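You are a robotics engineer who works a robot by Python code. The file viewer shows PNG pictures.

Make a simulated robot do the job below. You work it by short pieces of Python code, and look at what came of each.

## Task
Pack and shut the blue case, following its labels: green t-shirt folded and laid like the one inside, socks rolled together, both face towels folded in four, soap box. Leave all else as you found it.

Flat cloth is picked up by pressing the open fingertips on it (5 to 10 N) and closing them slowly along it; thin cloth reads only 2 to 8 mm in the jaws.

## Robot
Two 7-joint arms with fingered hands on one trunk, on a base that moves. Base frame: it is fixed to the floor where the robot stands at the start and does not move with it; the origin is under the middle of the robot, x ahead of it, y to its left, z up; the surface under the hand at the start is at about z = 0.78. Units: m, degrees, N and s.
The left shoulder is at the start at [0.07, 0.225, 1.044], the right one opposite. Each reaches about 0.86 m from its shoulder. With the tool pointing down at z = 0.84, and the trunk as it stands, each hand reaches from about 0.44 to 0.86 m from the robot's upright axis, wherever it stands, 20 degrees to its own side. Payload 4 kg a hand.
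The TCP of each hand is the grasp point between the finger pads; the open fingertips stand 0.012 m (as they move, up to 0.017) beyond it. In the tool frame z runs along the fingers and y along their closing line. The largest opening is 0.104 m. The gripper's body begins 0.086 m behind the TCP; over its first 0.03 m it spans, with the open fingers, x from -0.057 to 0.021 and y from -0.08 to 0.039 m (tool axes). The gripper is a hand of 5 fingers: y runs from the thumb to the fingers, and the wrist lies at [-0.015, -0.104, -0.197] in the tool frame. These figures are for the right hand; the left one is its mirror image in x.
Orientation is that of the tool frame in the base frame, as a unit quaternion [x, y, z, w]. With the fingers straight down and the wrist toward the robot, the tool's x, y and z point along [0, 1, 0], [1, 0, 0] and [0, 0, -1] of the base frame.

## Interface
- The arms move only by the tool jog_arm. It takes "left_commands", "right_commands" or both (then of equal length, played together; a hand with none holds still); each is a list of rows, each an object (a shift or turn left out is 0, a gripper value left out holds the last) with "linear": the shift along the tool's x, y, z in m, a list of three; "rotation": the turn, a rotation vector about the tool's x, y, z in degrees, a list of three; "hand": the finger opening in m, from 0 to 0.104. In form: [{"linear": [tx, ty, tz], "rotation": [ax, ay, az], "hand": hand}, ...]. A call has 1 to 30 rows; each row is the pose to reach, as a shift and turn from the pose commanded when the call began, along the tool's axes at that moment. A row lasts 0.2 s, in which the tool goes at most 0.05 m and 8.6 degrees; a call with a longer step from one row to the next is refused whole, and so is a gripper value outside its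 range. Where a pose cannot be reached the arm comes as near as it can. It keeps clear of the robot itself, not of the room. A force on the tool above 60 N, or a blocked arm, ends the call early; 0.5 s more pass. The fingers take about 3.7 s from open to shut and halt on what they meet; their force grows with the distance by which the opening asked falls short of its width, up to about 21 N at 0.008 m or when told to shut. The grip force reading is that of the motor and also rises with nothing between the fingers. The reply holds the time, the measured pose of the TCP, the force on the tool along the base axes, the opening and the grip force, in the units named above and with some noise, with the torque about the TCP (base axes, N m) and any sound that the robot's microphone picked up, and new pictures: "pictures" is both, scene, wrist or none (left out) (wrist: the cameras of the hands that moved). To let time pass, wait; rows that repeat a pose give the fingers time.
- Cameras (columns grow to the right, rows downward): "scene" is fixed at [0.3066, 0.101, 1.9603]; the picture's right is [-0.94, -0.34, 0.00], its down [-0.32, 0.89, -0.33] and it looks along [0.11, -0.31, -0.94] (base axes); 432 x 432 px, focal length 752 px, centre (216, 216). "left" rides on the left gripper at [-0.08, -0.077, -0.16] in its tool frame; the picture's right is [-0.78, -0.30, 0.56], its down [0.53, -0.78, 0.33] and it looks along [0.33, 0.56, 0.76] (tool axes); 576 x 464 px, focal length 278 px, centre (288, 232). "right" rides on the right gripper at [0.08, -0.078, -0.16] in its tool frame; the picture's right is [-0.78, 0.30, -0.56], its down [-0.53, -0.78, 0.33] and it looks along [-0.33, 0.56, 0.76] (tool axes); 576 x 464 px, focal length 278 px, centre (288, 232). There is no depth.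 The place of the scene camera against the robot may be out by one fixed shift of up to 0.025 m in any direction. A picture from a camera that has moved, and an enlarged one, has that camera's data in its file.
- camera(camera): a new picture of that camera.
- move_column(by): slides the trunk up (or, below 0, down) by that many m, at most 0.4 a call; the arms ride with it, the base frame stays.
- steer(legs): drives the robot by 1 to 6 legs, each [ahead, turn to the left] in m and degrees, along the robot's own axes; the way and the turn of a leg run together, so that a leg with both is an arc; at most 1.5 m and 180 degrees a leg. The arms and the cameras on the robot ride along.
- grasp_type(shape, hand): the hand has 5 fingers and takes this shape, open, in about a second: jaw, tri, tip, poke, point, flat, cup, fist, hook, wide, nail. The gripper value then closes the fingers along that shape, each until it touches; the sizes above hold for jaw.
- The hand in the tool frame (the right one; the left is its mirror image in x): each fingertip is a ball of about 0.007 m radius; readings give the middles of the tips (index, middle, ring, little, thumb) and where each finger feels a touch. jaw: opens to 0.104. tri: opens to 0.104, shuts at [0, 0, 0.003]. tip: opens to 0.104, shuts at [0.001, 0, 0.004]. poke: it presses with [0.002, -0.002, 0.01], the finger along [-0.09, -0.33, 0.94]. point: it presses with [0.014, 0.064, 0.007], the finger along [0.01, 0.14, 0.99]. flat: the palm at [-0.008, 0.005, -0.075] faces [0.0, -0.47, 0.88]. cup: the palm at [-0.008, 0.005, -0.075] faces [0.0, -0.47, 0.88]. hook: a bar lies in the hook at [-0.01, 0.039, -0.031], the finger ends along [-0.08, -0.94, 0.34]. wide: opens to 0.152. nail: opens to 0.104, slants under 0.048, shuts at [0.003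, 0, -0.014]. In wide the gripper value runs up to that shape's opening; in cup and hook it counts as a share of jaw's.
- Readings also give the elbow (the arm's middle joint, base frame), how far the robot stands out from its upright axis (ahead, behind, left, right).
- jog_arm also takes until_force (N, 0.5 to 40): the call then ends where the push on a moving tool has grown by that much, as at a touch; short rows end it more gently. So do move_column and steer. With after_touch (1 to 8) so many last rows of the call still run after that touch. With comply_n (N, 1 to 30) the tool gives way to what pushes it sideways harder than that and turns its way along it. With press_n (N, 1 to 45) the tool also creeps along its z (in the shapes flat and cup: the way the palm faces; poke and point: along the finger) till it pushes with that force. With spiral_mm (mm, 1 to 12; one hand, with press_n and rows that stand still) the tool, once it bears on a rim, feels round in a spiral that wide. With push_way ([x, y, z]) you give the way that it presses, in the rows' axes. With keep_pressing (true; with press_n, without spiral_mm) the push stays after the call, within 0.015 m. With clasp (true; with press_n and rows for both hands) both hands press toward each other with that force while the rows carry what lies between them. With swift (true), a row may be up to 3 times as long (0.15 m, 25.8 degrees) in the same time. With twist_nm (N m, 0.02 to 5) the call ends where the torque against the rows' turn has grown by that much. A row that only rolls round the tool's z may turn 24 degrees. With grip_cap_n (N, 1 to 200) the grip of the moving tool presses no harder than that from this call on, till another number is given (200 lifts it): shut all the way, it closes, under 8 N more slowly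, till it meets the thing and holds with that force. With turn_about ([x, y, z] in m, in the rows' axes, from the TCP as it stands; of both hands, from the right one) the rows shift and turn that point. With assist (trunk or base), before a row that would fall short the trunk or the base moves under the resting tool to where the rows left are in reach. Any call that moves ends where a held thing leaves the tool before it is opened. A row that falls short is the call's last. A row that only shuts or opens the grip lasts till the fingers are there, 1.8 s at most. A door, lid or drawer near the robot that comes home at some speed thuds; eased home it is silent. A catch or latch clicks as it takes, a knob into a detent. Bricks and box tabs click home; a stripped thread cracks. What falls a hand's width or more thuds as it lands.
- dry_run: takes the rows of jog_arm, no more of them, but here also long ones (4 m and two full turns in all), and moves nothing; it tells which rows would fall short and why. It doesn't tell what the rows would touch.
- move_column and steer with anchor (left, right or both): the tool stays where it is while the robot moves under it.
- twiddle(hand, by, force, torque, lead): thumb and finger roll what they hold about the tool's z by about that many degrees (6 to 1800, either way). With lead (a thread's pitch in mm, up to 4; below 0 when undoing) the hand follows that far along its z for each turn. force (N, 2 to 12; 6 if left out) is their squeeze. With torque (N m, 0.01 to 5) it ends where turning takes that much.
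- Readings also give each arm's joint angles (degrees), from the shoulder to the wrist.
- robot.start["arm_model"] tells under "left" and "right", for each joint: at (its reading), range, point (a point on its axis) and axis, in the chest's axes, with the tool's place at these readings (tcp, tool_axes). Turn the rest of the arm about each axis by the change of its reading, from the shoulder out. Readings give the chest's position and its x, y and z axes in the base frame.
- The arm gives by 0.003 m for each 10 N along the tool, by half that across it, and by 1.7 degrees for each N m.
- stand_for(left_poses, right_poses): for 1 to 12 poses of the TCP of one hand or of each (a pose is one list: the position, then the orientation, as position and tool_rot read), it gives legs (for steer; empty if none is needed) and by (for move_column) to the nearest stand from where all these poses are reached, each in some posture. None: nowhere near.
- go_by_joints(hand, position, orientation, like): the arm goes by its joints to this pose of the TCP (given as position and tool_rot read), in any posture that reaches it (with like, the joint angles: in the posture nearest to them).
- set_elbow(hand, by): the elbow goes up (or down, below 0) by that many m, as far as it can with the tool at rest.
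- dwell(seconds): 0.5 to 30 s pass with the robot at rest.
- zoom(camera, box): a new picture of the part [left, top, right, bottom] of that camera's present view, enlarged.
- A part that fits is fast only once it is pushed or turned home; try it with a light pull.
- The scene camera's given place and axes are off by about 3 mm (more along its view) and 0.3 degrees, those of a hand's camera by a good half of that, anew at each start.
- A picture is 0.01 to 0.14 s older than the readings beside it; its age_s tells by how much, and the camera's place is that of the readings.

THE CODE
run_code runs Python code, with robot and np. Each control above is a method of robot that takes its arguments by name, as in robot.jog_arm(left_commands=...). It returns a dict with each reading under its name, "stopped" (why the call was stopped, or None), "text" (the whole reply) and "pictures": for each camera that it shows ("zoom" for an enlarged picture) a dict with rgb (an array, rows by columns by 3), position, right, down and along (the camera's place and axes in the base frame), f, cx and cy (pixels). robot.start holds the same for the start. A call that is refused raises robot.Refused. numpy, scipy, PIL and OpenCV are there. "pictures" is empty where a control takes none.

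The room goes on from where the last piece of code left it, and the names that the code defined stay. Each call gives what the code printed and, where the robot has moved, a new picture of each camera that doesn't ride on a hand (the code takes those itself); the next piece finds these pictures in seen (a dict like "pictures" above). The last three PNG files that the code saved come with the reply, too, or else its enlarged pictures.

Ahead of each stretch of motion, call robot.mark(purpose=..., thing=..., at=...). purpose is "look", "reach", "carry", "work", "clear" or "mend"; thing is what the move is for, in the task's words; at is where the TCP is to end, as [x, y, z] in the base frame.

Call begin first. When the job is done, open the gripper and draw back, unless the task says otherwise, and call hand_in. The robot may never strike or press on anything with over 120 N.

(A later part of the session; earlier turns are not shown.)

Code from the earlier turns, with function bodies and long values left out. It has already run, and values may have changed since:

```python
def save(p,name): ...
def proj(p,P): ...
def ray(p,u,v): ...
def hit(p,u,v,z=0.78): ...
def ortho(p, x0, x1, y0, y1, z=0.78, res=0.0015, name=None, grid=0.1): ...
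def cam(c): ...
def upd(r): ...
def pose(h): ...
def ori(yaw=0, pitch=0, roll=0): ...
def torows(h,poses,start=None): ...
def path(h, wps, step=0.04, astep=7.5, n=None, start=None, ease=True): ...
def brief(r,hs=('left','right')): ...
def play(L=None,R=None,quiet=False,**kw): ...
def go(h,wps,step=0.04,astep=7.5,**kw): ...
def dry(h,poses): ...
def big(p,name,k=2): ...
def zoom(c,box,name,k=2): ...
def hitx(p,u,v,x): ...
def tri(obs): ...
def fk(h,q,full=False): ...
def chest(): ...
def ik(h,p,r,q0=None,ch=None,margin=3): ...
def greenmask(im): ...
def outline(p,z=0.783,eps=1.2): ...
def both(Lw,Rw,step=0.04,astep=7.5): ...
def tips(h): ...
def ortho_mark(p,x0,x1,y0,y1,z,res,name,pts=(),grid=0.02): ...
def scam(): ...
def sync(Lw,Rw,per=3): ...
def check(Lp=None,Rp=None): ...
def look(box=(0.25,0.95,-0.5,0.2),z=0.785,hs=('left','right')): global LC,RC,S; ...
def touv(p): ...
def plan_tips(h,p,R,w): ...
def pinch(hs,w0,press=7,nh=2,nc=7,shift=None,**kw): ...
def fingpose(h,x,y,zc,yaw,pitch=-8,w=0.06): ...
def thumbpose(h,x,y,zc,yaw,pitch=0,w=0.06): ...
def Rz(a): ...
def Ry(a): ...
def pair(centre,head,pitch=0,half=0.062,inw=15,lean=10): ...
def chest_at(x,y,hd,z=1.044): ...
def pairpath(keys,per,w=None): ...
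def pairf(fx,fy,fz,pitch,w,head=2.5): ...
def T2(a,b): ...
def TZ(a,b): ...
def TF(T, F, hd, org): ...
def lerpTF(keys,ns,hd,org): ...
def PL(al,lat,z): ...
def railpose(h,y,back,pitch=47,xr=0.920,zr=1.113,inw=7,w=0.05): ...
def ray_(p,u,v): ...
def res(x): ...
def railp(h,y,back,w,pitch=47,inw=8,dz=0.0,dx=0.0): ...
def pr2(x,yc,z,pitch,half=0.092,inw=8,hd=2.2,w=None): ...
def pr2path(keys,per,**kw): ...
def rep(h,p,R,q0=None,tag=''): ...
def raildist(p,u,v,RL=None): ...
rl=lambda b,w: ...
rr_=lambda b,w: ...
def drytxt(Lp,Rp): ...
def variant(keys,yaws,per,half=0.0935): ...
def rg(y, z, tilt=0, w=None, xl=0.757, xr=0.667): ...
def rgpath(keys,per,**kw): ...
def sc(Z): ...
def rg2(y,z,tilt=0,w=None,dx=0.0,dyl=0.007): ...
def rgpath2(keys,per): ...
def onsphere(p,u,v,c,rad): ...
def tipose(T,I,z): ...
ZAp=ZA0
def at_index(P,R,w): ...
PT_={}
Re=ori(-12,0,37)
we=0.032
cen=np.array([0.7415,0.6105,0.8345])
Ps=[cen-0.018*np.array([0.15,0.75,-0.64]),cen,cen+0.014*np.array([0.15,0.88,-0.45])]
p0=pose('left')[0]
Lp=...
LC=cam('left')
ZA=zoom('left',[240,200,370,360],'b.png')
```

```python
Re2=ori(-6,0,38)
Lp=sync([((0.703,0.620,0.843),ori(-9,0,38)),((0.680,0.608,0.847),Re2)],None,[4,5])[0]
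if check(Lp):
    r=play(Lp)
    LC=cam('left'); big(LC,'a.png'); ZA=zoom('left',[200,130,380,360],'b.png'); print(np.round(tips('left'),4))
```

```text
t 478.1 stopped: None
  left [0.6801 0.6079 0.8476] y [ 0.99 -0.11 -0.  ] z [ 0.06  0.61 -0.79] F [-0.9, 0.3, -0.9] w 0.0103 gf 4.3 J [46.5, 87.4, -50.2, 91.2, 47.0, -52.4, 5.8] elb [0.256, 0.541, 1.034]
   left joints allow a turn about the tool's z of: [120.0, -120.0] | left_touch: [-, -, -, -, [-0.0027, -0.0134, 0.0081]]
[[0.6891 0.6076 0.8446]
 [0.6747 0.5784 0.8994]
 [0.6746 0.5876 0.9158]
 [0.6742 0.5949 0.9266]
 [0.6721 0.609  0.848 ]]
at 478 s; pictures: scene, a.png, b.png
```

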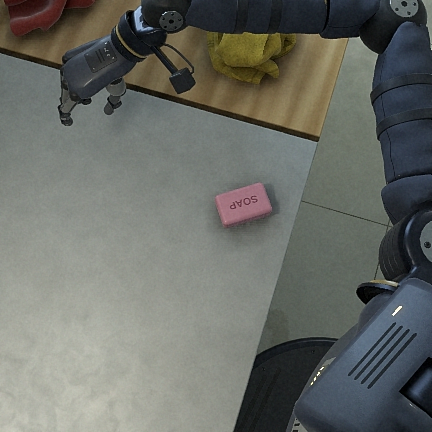

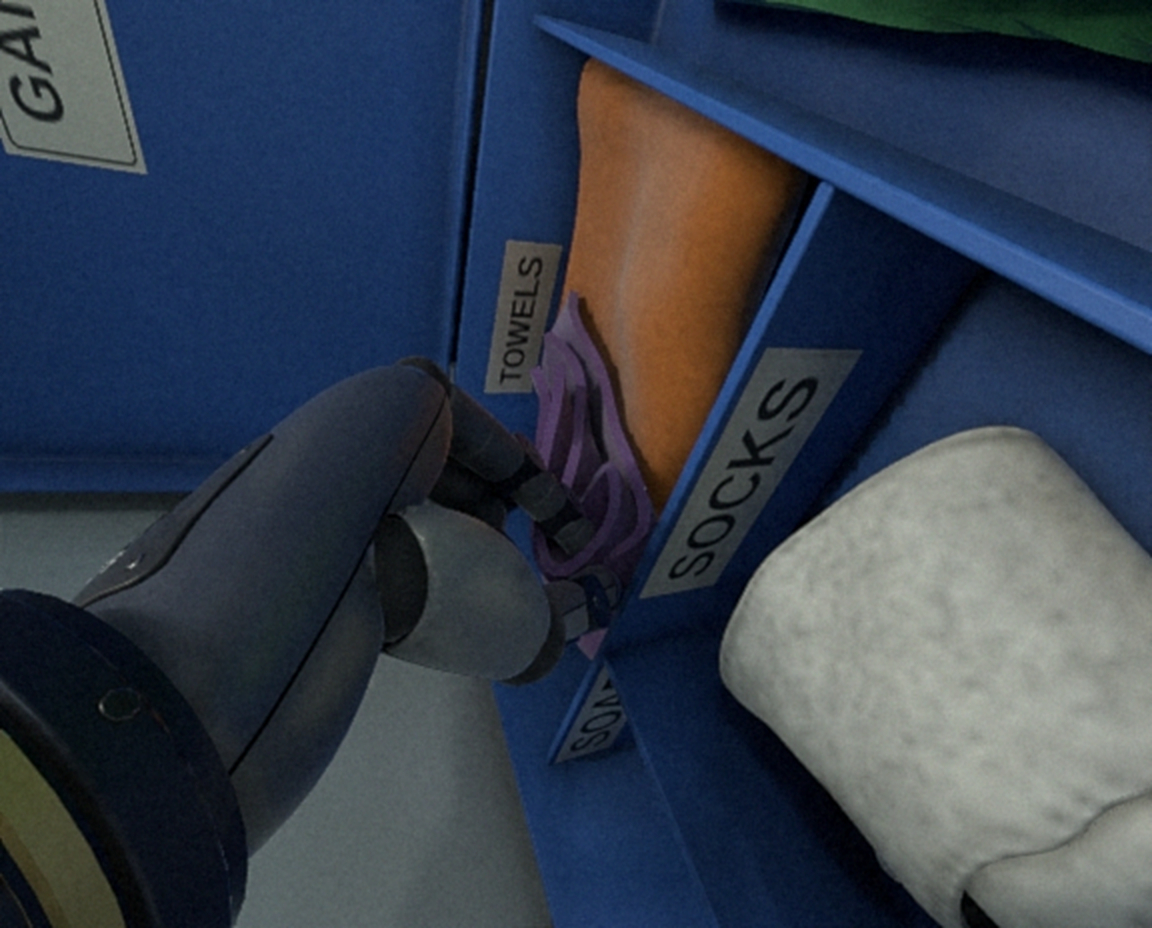

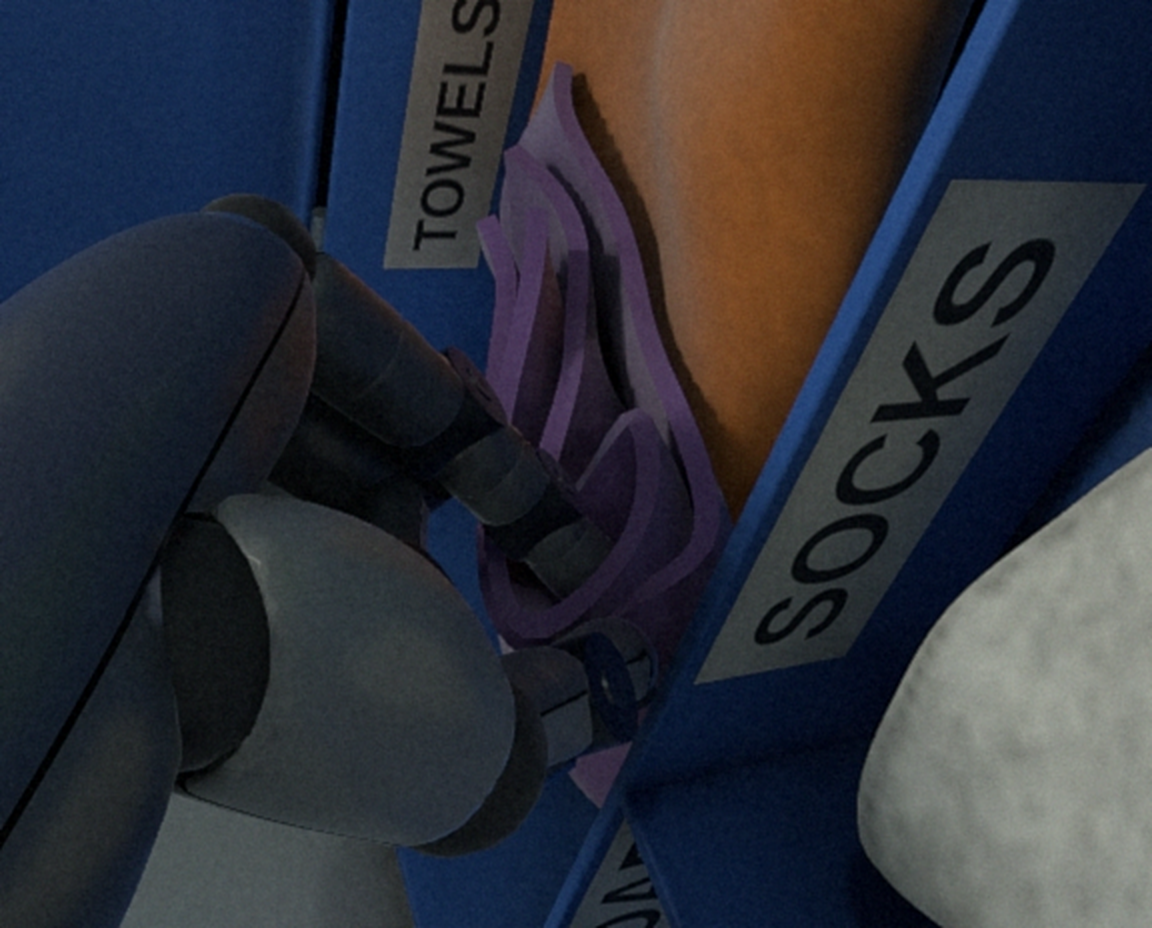

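```python
robot.mark(purpose='clear',thing='purple face towel',at=[0.72,0.60,0.90])
Lp=sync([((0.692,0.606,0.842),Re2,0.026),((0.694,0.582,0.848),Re2,0.028),((0.700,0.572,0.875),ori(-4,2,28),0.03),((0.715,0.60,0.90),ori(0,4,10),0.035)],None,[4,3,2,4])[0]
if check(Lp):
    r=play(Lp)
    LC=cam('left'); big(LC,'a.png'); ZA=zoom('left',[250,170,450,400],'b.png'); ortho(LC,0.64,0.90,0.46,0.78,z=0.81,res=0.0003,name='c.png',grid=0.02)
```

```text
t 481.4 stopped: None
  left [0.7146 0.5991 0.8996] y [ 1.   -0.    0.07] z [ 0.07  0.17 -0.98] F [-1.6, -0.9, 0.6] w 0.036 gf 0.1 J [59.8, 79.0, -43.7, 70.5, 74.7, -61.8, -8.4] elb [0.298, 0.529, 1.019]
   left joints allow a turn about the tool's z of: [50.0, -130.0]
at 481 s; pictures: scene, a.png, b.png, c.png
```

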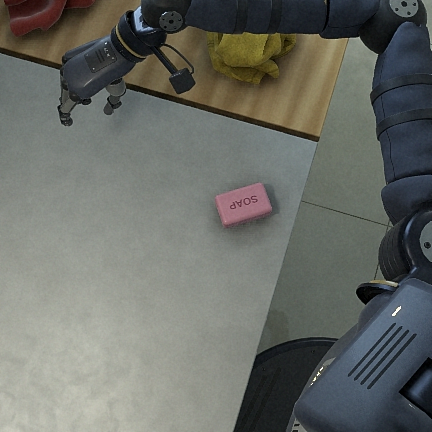

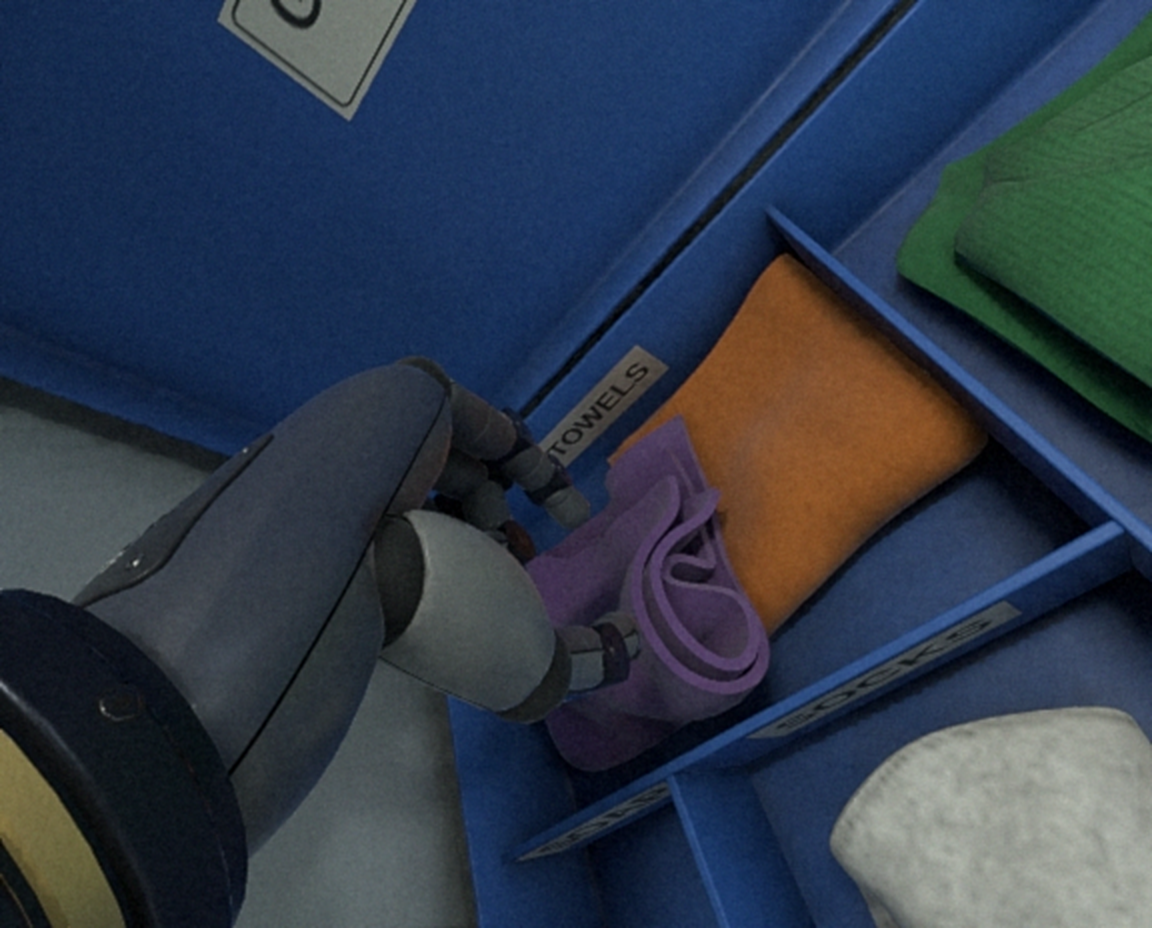

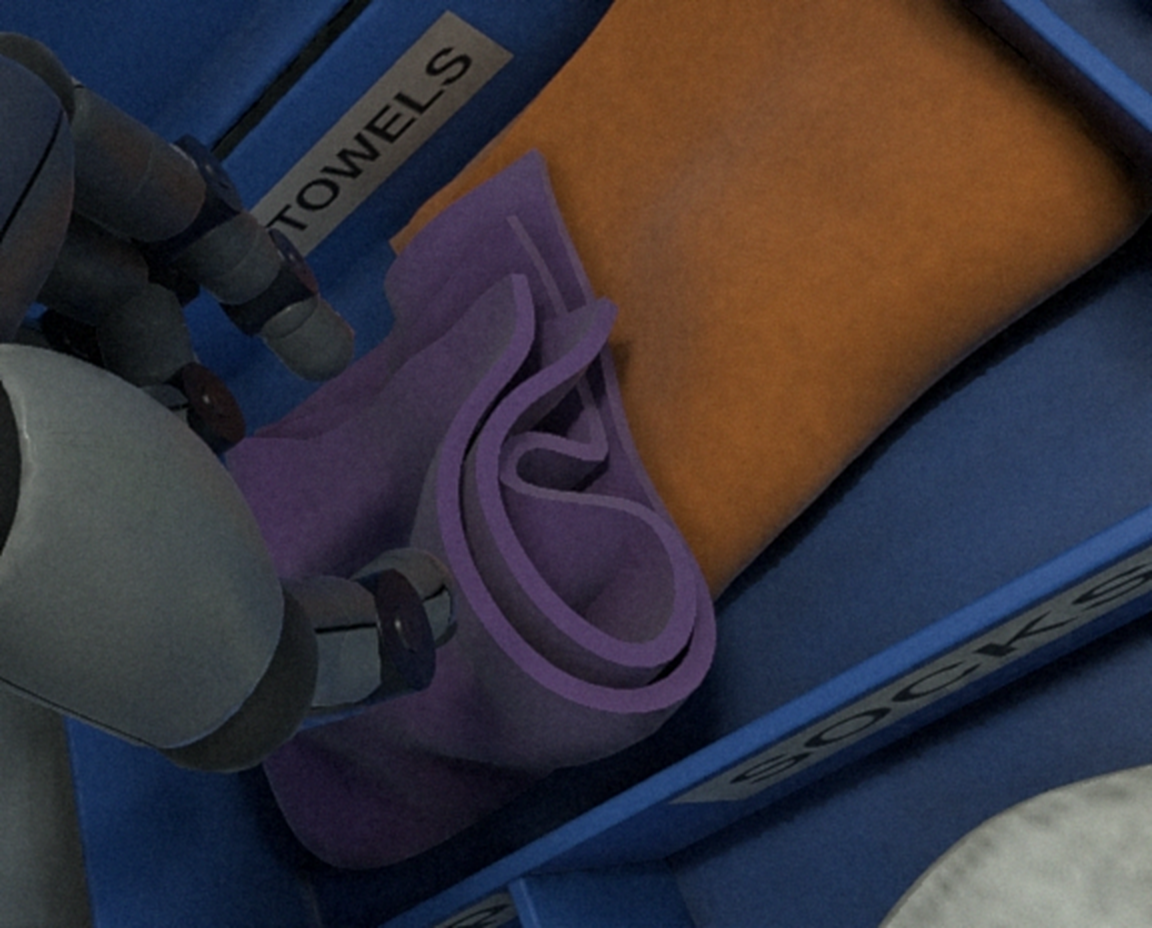

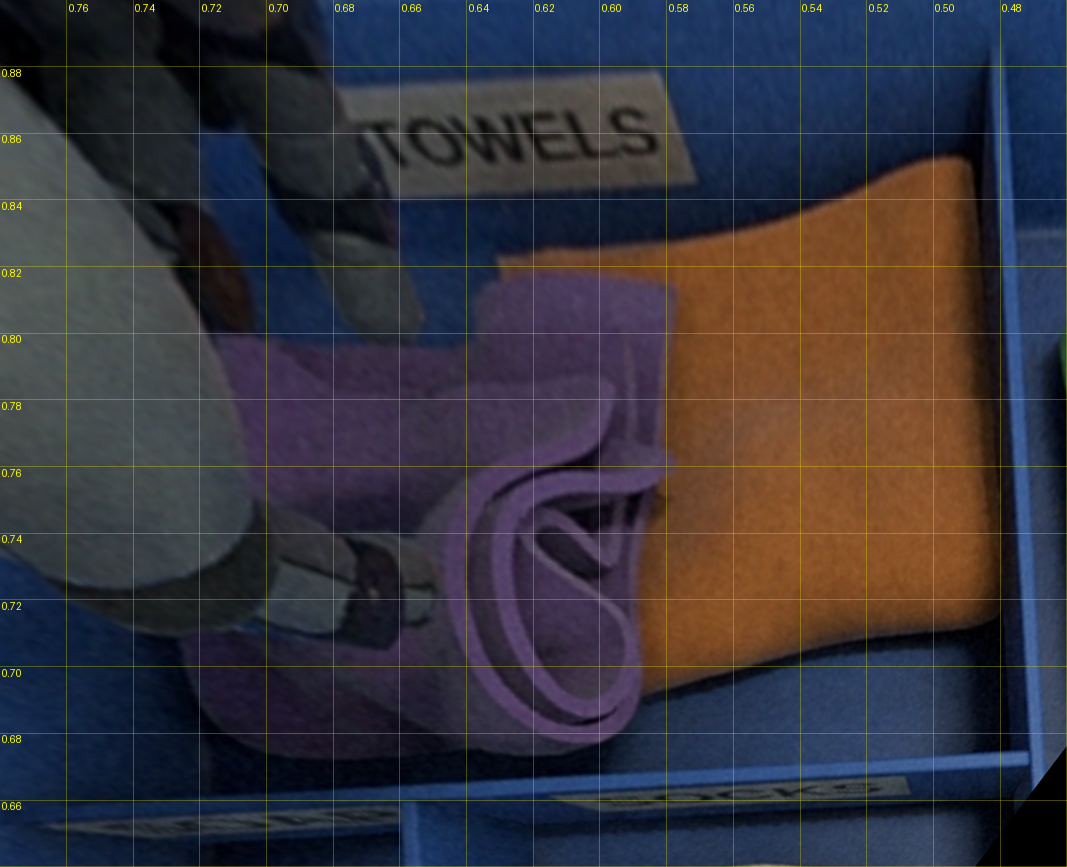

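```python
ZAp=ZA; LC0=LC
print([np.round(hit(ZA,555/2,470/2,z),4) for z in(0.825,0.835,0.845)])
robot.mark(purpose='mend',thing='purple face towel',at=[0.77,0.605,0.83])
Re=ori(0,4,36); we=0.030
def at_thumb(P,R,w): return np.array(P)-R.apply([0,-(w/2+0.0075),0.0035])
c=hit(ZA,555/2,470/2,0.835)
Lp=sync([(at_thumb(c+[-0.002,-0.03,0.028],Re,we),Re,we)],None,[5])[0]
if check(Lp):
    r=play(Lp)
    LC=cam('left'); big(LC,'a.png'); ZA=zoom('left',[250,200,400,370],'b.png'); print(np.round(tips('left'),4))
```

```text
[array([0.7273, 0.6021, 0.825 ]), array([0.7225, 0.5969, 0.835 ]), array([0.7178, 0.5918, 0.845 ])]
t 482.9 stopped: None
  left [0.7431 0.5656 0.8678] y [1.   0.   0.07] z [ 0.06  0.59 -0.8 ] F [-2.5, 1.2, -0.7] w 0.0298 gf 0.1 J [57.2, 73.1, -50.8, 84.7, 37.0, -63.9, 10.8] elb [0.323, 0.516, 0.996]
   left joints allow a turn about the tool's z of: [90.0, -140.0]
[[0.7655 0.5686 0.8662]
 [0.7359 0.5441 0.9095]
 [0.7322 0.5528 0.9265]
 [0.7303 0.5586 0.9391]
 [0.7204 0.5667 0.8639]]
at 483 s; pictures: scene, a.png, b.png
```

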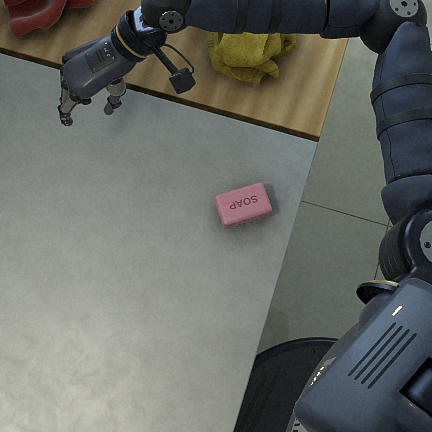

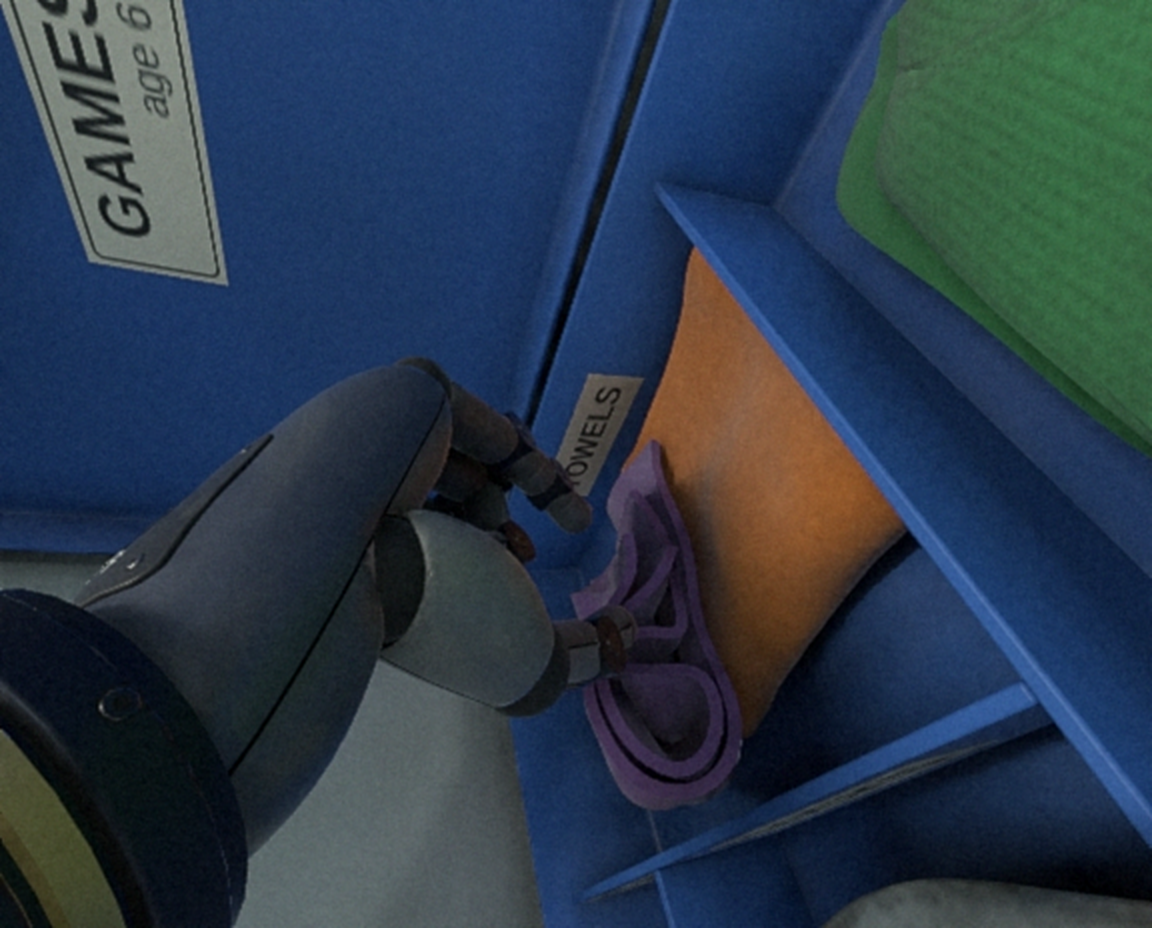

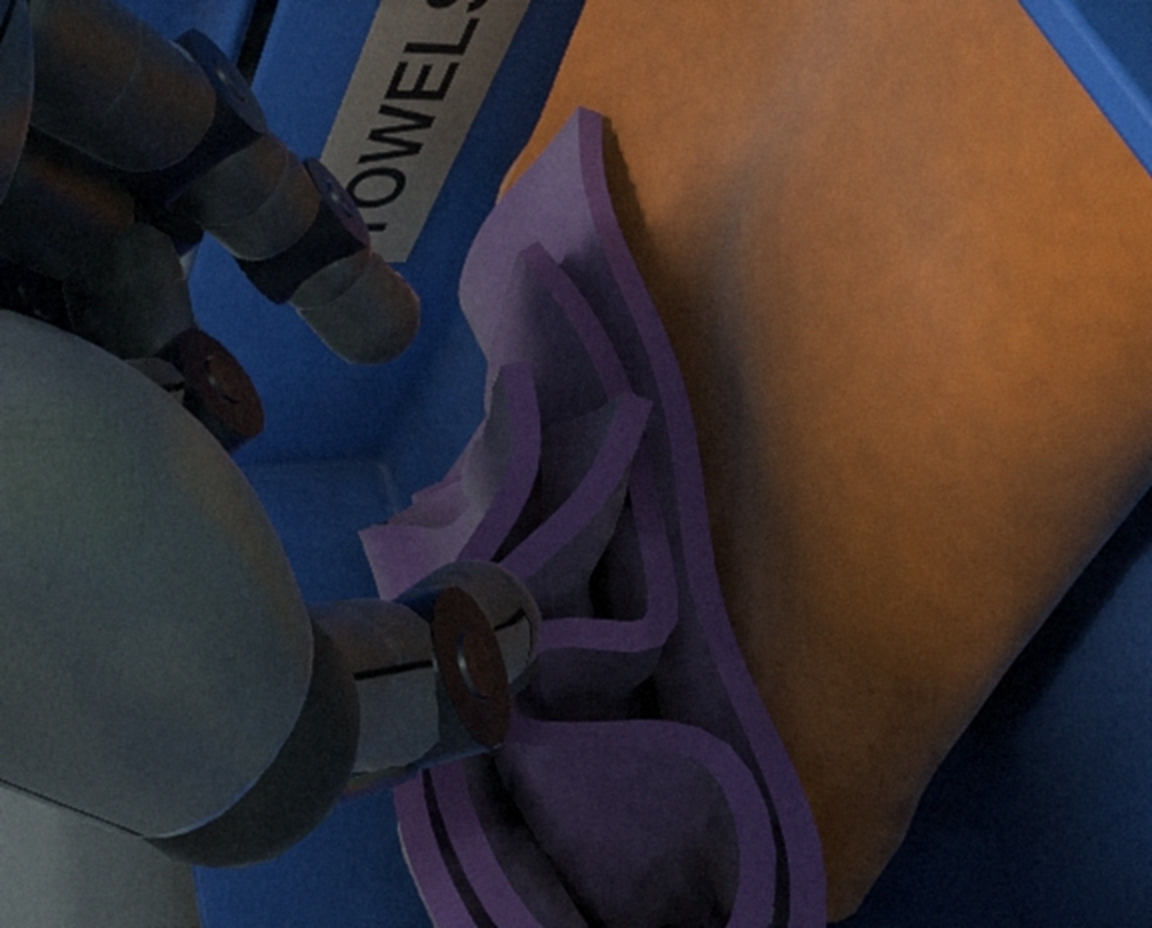

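```python
for nm,a,b in[('L1 c',(536,152),(590,110)),('L2 c',(512,216),(535,247)),('L3 c',(610,303),(640,402)),('L4 c',(520,277),(516,367)),('foot front',(602,455),(660,640)),('foot back',(640,508),(700,735)),('L4 bend',(522,345),(528,470))]:
    q,e=tri([(ZAp,a[0]/2,a[1]/2),(ZA,b[0]/2,b[1]/2)]); print(nm,np.round(q,4),e)
# epipolar check for the pleat top / arch top
for nm,a in[('pleat top',(505,468)),('arch L4',(447,490))]:
    for z in(0.84,0.85,0.86,0.87):
        P=hit(ZAp,a[0]/2,a[1]/2,z); print(nm,z,np.round(P,4),np.round(proj(ZA,P)[0]*2))
```

```text
L1 c [0.813  0.578  0.8103] [0.0002, 0.0002]
L2 c [0.7892 0.5852 0.8258] [0.0003, 0.0003]
L3 c [0.7525 0.5725 0.8264] [0.0004, 0.0004]
L4 c [0.7663 0.5852 0.8364] [0.0001, 0.0001]
foot front [0.7239 0.59   0.8254] [0.0002, 0.0002]
foot back [0.7093 0.5867 0.8266] [0.0001, 0.0001]
L4 bend [0.752  0.5919 0.836 ] [0.0004, 0.0004]
pleat top 0.84 [0.7268 0.6052 0.84  ] [522. 674.]
pleat top 0.85 [0.7217 0.5995 0.85  ] [483. 702.]
pleat top 0.86 [0.7166 0.5939 0.86  ] [440. 733.]
pleat top 0.87 [0.7115 0.5882 0.87  ] [393. 768.]
arch L4 0.84 [0.7301 0.6211 0.84  ] [478. 693.]
arch L4 0.85 [0.7249 0.6146 0.85  ] [441. 719.]
arch L4 0.86 [0.7196 0.6081 0.86  ] [401. 748.]
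arch L4 0.87 [0.7144 0.6016 0.87  ] [356. 781.]
at 483 s; pictures: none, as the robot has not moved
```

```python
def TI(T,I,roll=36):
    T=np.array(T,float); I=np.array(I,float); d=I-T
    hd=np.degrees(np.arctan2(d[1],d[0])); pt=np.degrees(np.arctan2(d[2],np.hypot(d[0],d[1]))); R=ori(hd,pt,roll)
    return ((T+I)/2-R.apply([0,0,0.0032]),R,round(float(np.linalg.norm(d)-0.015),4))
def lerpTI(keys,ns,roll=36):
    out=[]
    for a,b,n in zip(keys[:-1],keys[1:],ns):
        for i in range(1,n+1):
            k=np.array(a)+(np.array(b)-np.array(a))*i/n; out.append(TI(k[:3],k[3:],roll))
    return out
tp=tips('left')
keys=[tuple(tp[4])+tuple(tp[0]),(0.7175,0.576,0.843,0.816,0.576,0.858),(0.7175,0.592,0.831,0.816,0.592,0.847),(0.718,0.603,0.827,0.816,0.603,0.843)]
Lp=lerpTI(keys,[10,3,3])
if check(Lp):
    r=play(Lp)
    LC=cam('left'); big(LC,'a.png'); ZA=zoom('left',[250,200,420,420],'b.png'); print(np.round(tips('left'),4))
```

```text
t 486.4 stopped: None
  left [0.7667 0.6018 0.8373] y [0.99 0.   0.16] z [ 0.13  0.59 -0.8 ] F [-1.8, 0.9, -0.9] w 0.0858 gf 0.1 J [53.4, 71.4, -50.6, 75.6, 34.3, -51.1, 12.3] elb [0.326, 0.513, 0.984]
   left joints allow a turn about the tool's z of: [70.0, -120.0]
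[[0.8166 0.6032 0.8426]
 [0.7559 0.5805 0.8784]
 [0.7507 0.5894 0.8949]
 [0.7478 0.5952 0.9073]
 [0.7173 0.6035 0.8261]]
at 487 s; pictures: scene, a.png, b.png
```

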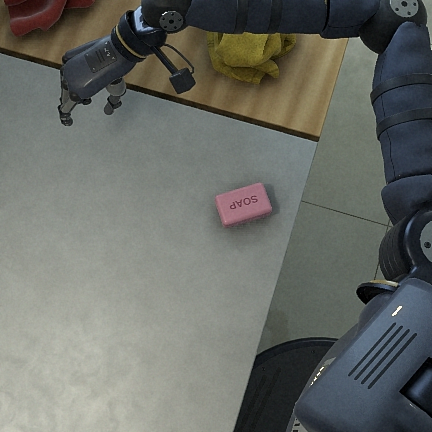

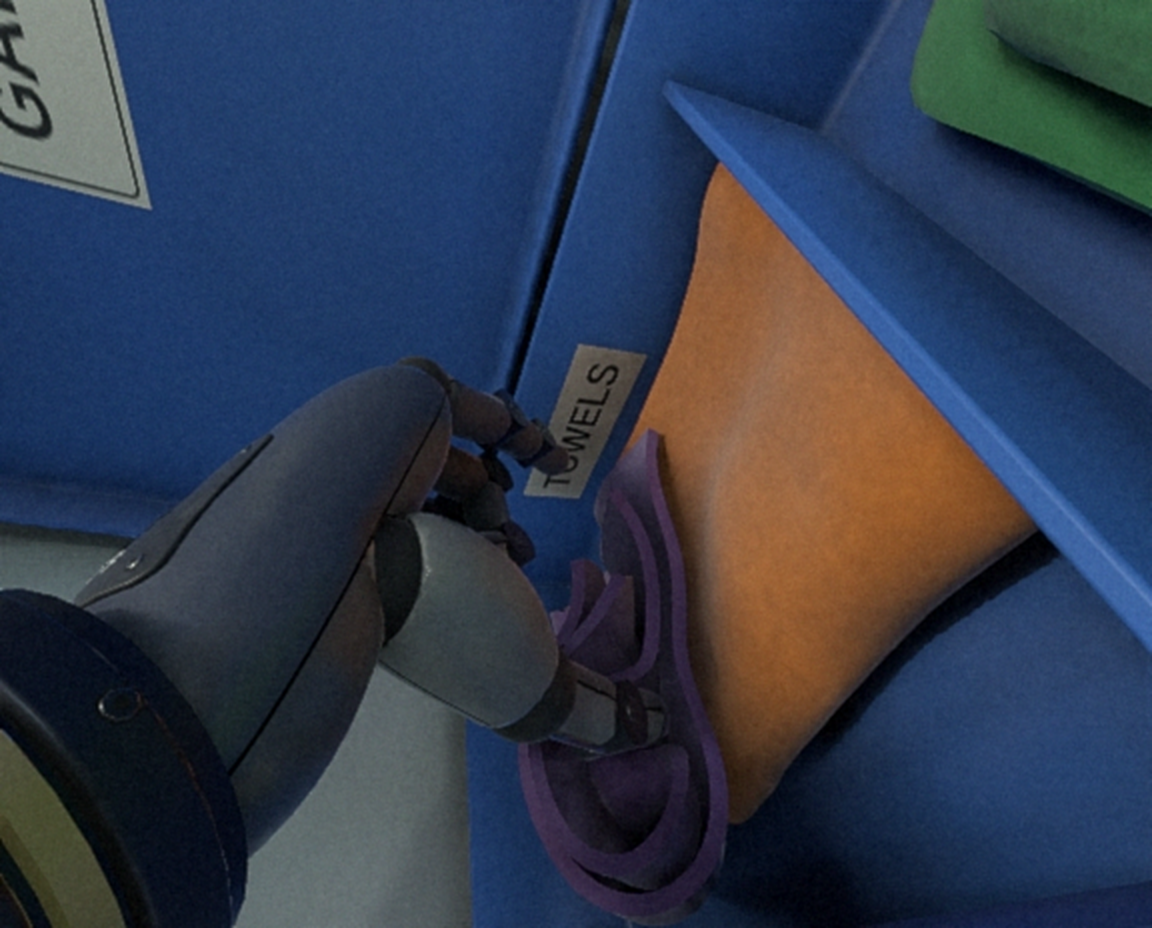

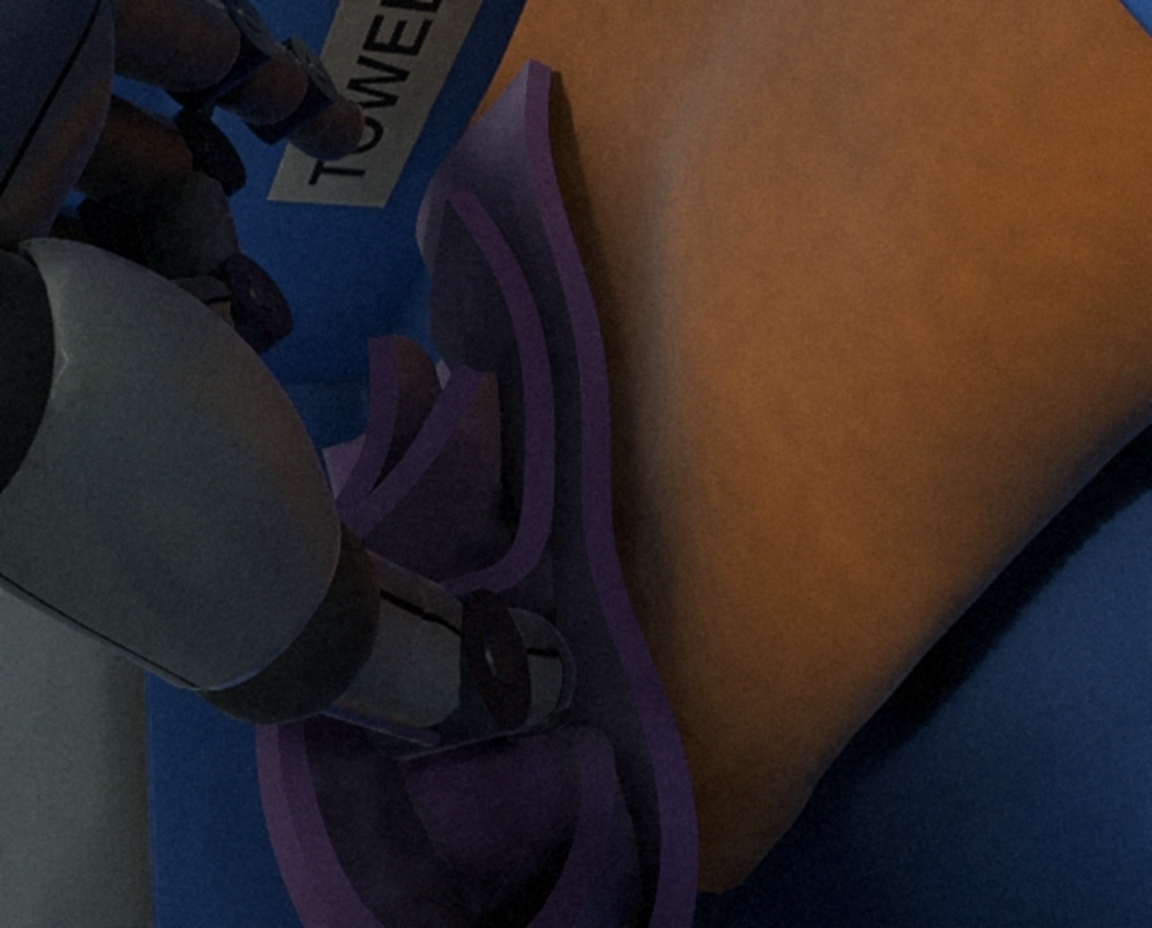

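```python
keys=[keys[-1],(0.730,0.604,0.8255,0.818,0.604,0.843),(0.752,0.605,0.8245,0.822,0.605,0.843)]
Lp=lerpTI(keys,[3,5])
if check(Lp):
    r=play(Lp)
    LC=cam('left'); big(LC,'a.png'); ZA=zoom('left',[230,200,400,460],'b.png'); print(np.round(tips('left'),4))
```

```text
t 488.7 stopped: None
  left [0.7855 0.6024 0.8356] y [0.97 0.   0.25] z [ 0.21  0.58 -0.79] F [-3.1, -0.2, -1.0] w 0.0638 gf 0.0 J [51.8, 69.8, -49.6, 73.5, 28.7, -45.8, 18.2] elb [0.331, 0.5089, 0.976]
   left joints allow a turn about the tool's z of: [70.0, -110.0]
[[0.8225 0.6055 0.8415]
 [0.7705 0.5826 0.8762]
 [0.7639 0.5902 0.8914]
 [0.7586 0.5966 0.9024]
 [0.7496 0.6044 0.8231]]
at 489 s; pictures: scene, a.png, b.png
```

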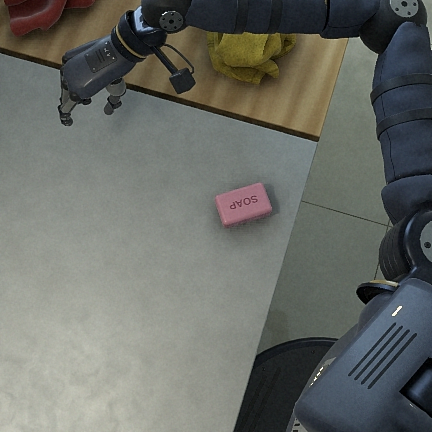

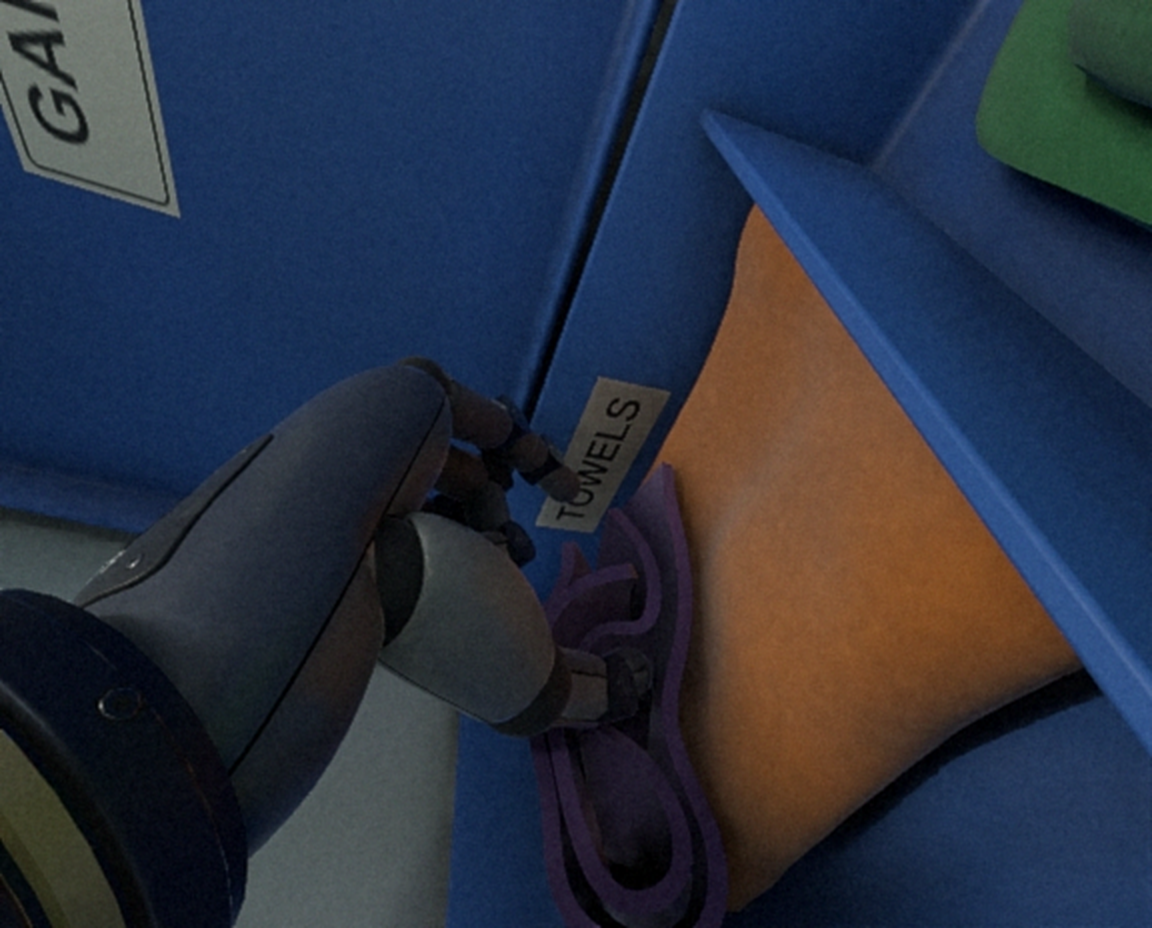

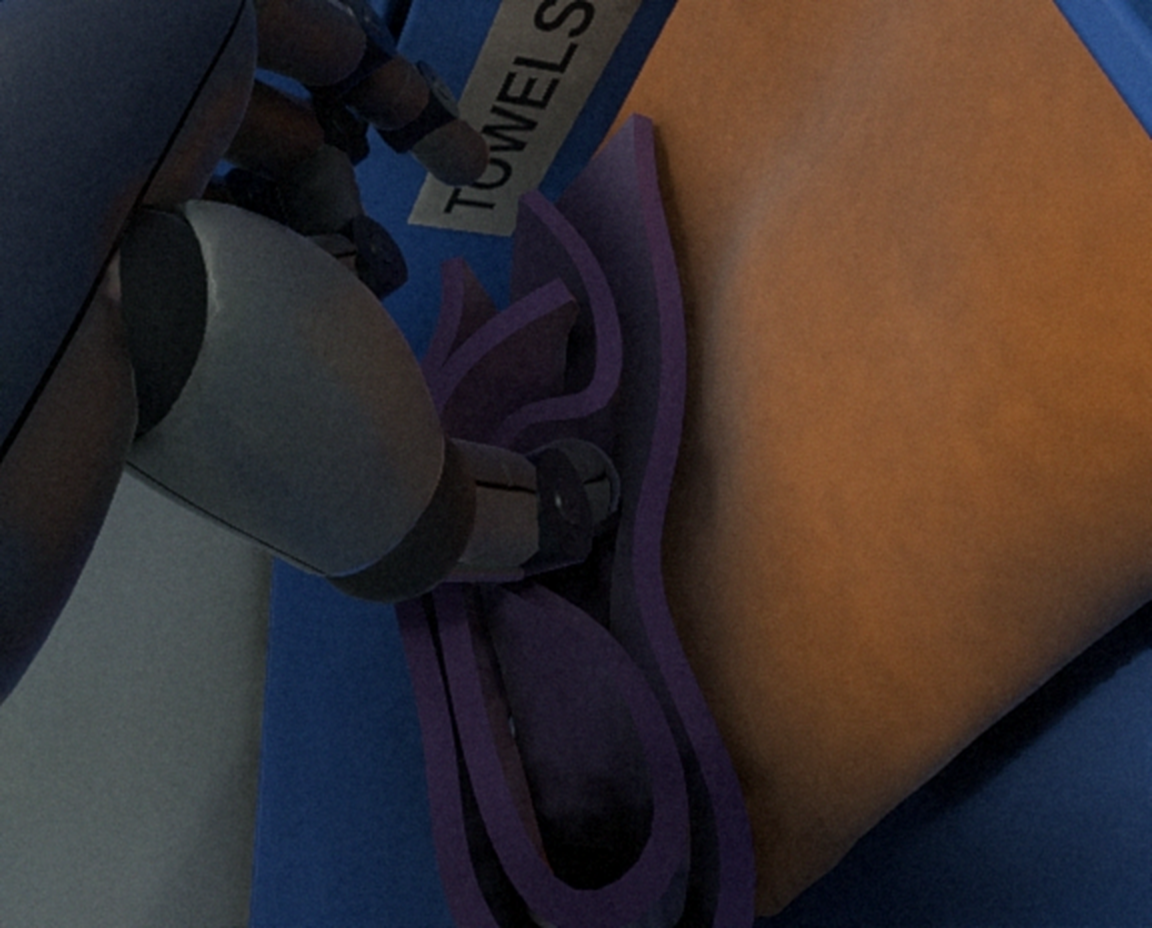

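```python
keys=[keys[-1],(0.770,0.604,0.8245,0.828,0.604,0.845),(0.788,0.599,0.825,0.833,0.599,0.846),(0.794,0.572,0.834,0.836,0.572,0.855)]
Lp=lerpTI(keys,[4,4,4])
if check(Lp):
    r=play(Lp)
    LC=cam('left'); big(LC,'a.png'); ZA=zoom('left',[230,200,420,464],'b.png'); print(np.round(tips('left'),4))
```

```text
t 492.2 stopped: None
  left [0.8143 0.57   0.8473] y [0.89 0.   0.45] z [ 0.36  0.59 -0.72] F [-1.6, -0.8, -0.2] w 0.031 gf 0.1 J [46.7, 66.3, -45.1, 76.7, 10.3, -43.2, 35.8] elb [0.337, 0.5, 0.956]
   left joints allow a turn about the tool's z of: [100.0, -120.0]
[[0.8365 0.5717 0.8542]
 [0.7914 0.5498 0.8837]
 [0.7818 0.5572 0.8973]
 [0.7762 0.5638 0.9075]
 [0.7936 0.5718 0.835 ]]
at 492 s; pictures: scene, a.png, b.png
```

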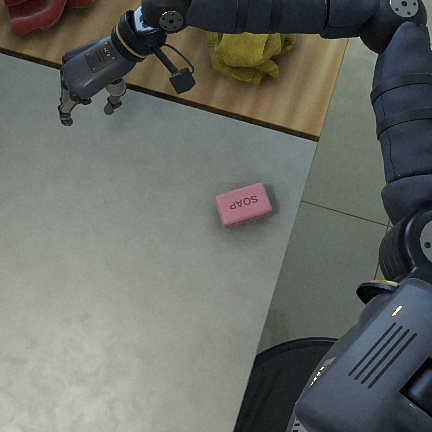

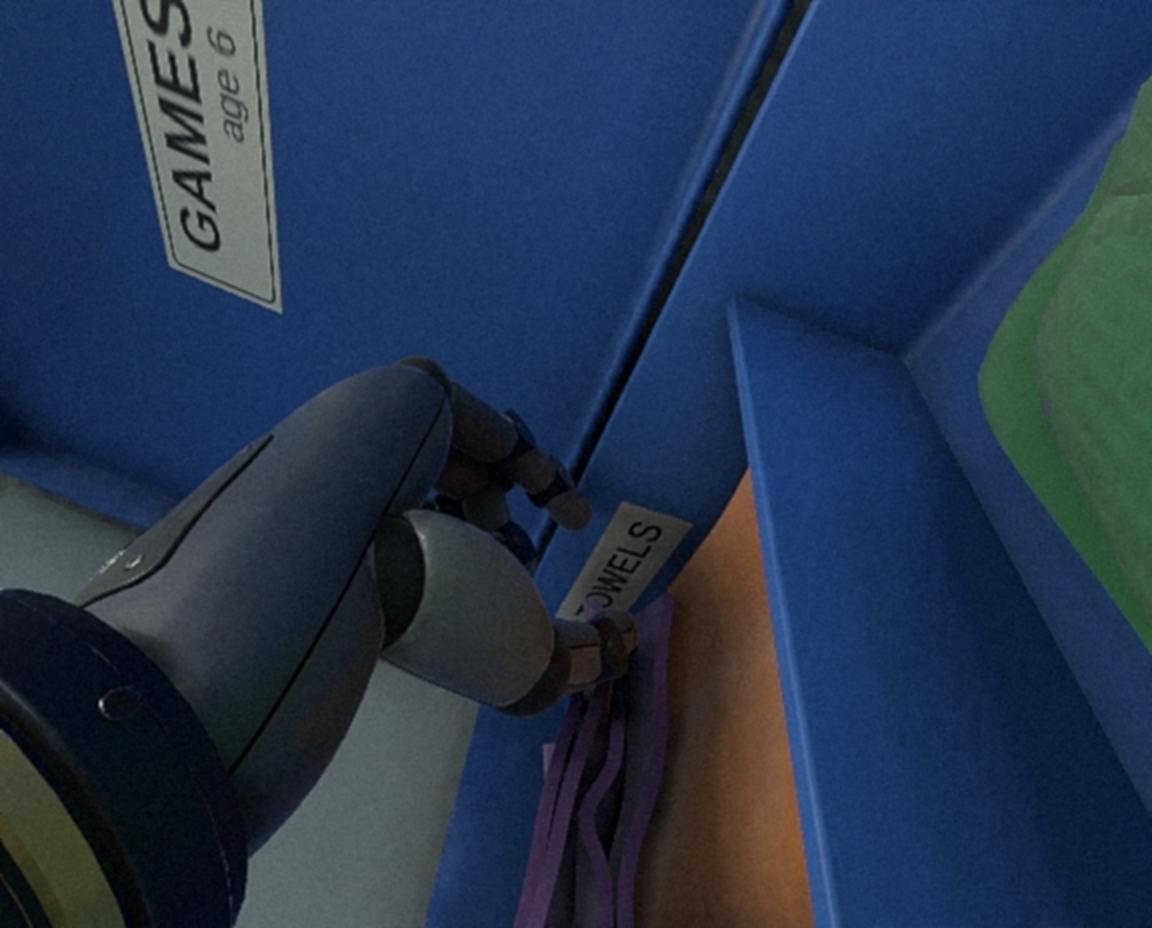

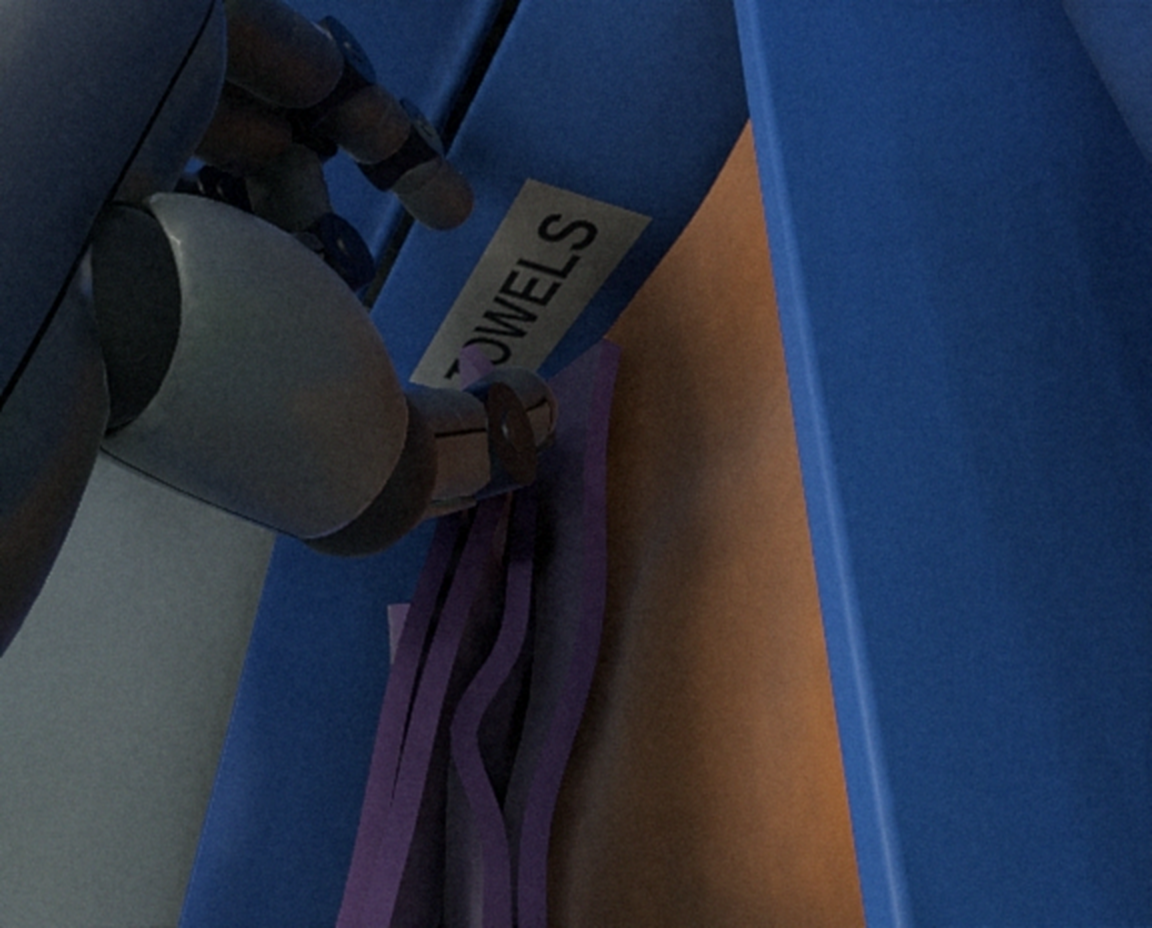

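```python
robot.mark(purpose='clear',thing='purple face towel',at=[0.73,0.59,0.93])
Lp=sync([((0.806,0.562,0.885),ori(0,21,30),0.035),((0.775,0.57,0.92),ori(0,12,14),0.04),((0.735,0.585,0.935),ori(-3,5,0),0.045)],None,[2,3,3])[0]
if check(Lp):
    r=play(Lp)
    LC=cam('left'); big(LC,'a.png'); ZA=zoom('left',[250,190,450,400],'b.png'); ortho(LC,0.64,0.90,0.46,0.78,z=0.815,res=0.0003,name='c.png',grid=0.02)
```

```text
t 494.3 stopped: None
  left [0.7358 0.5852 0.9349] y [ 0.99 -0.05  0.09] z [ 0.09 -0.01 -1.  ] F [-1.6, -0.3, -0.3] w 0.0433 gf 0.1 J [69.1, 71.3, -39.7, 57.1, 79.7, -71.0, -18.2] elb [0.338, 0.512, 1.018]
   left joints allow a turn about the tool's z of: [30.0, -120.0]
at 494 s; pictures: scene, a.png, b.png, c.png
```

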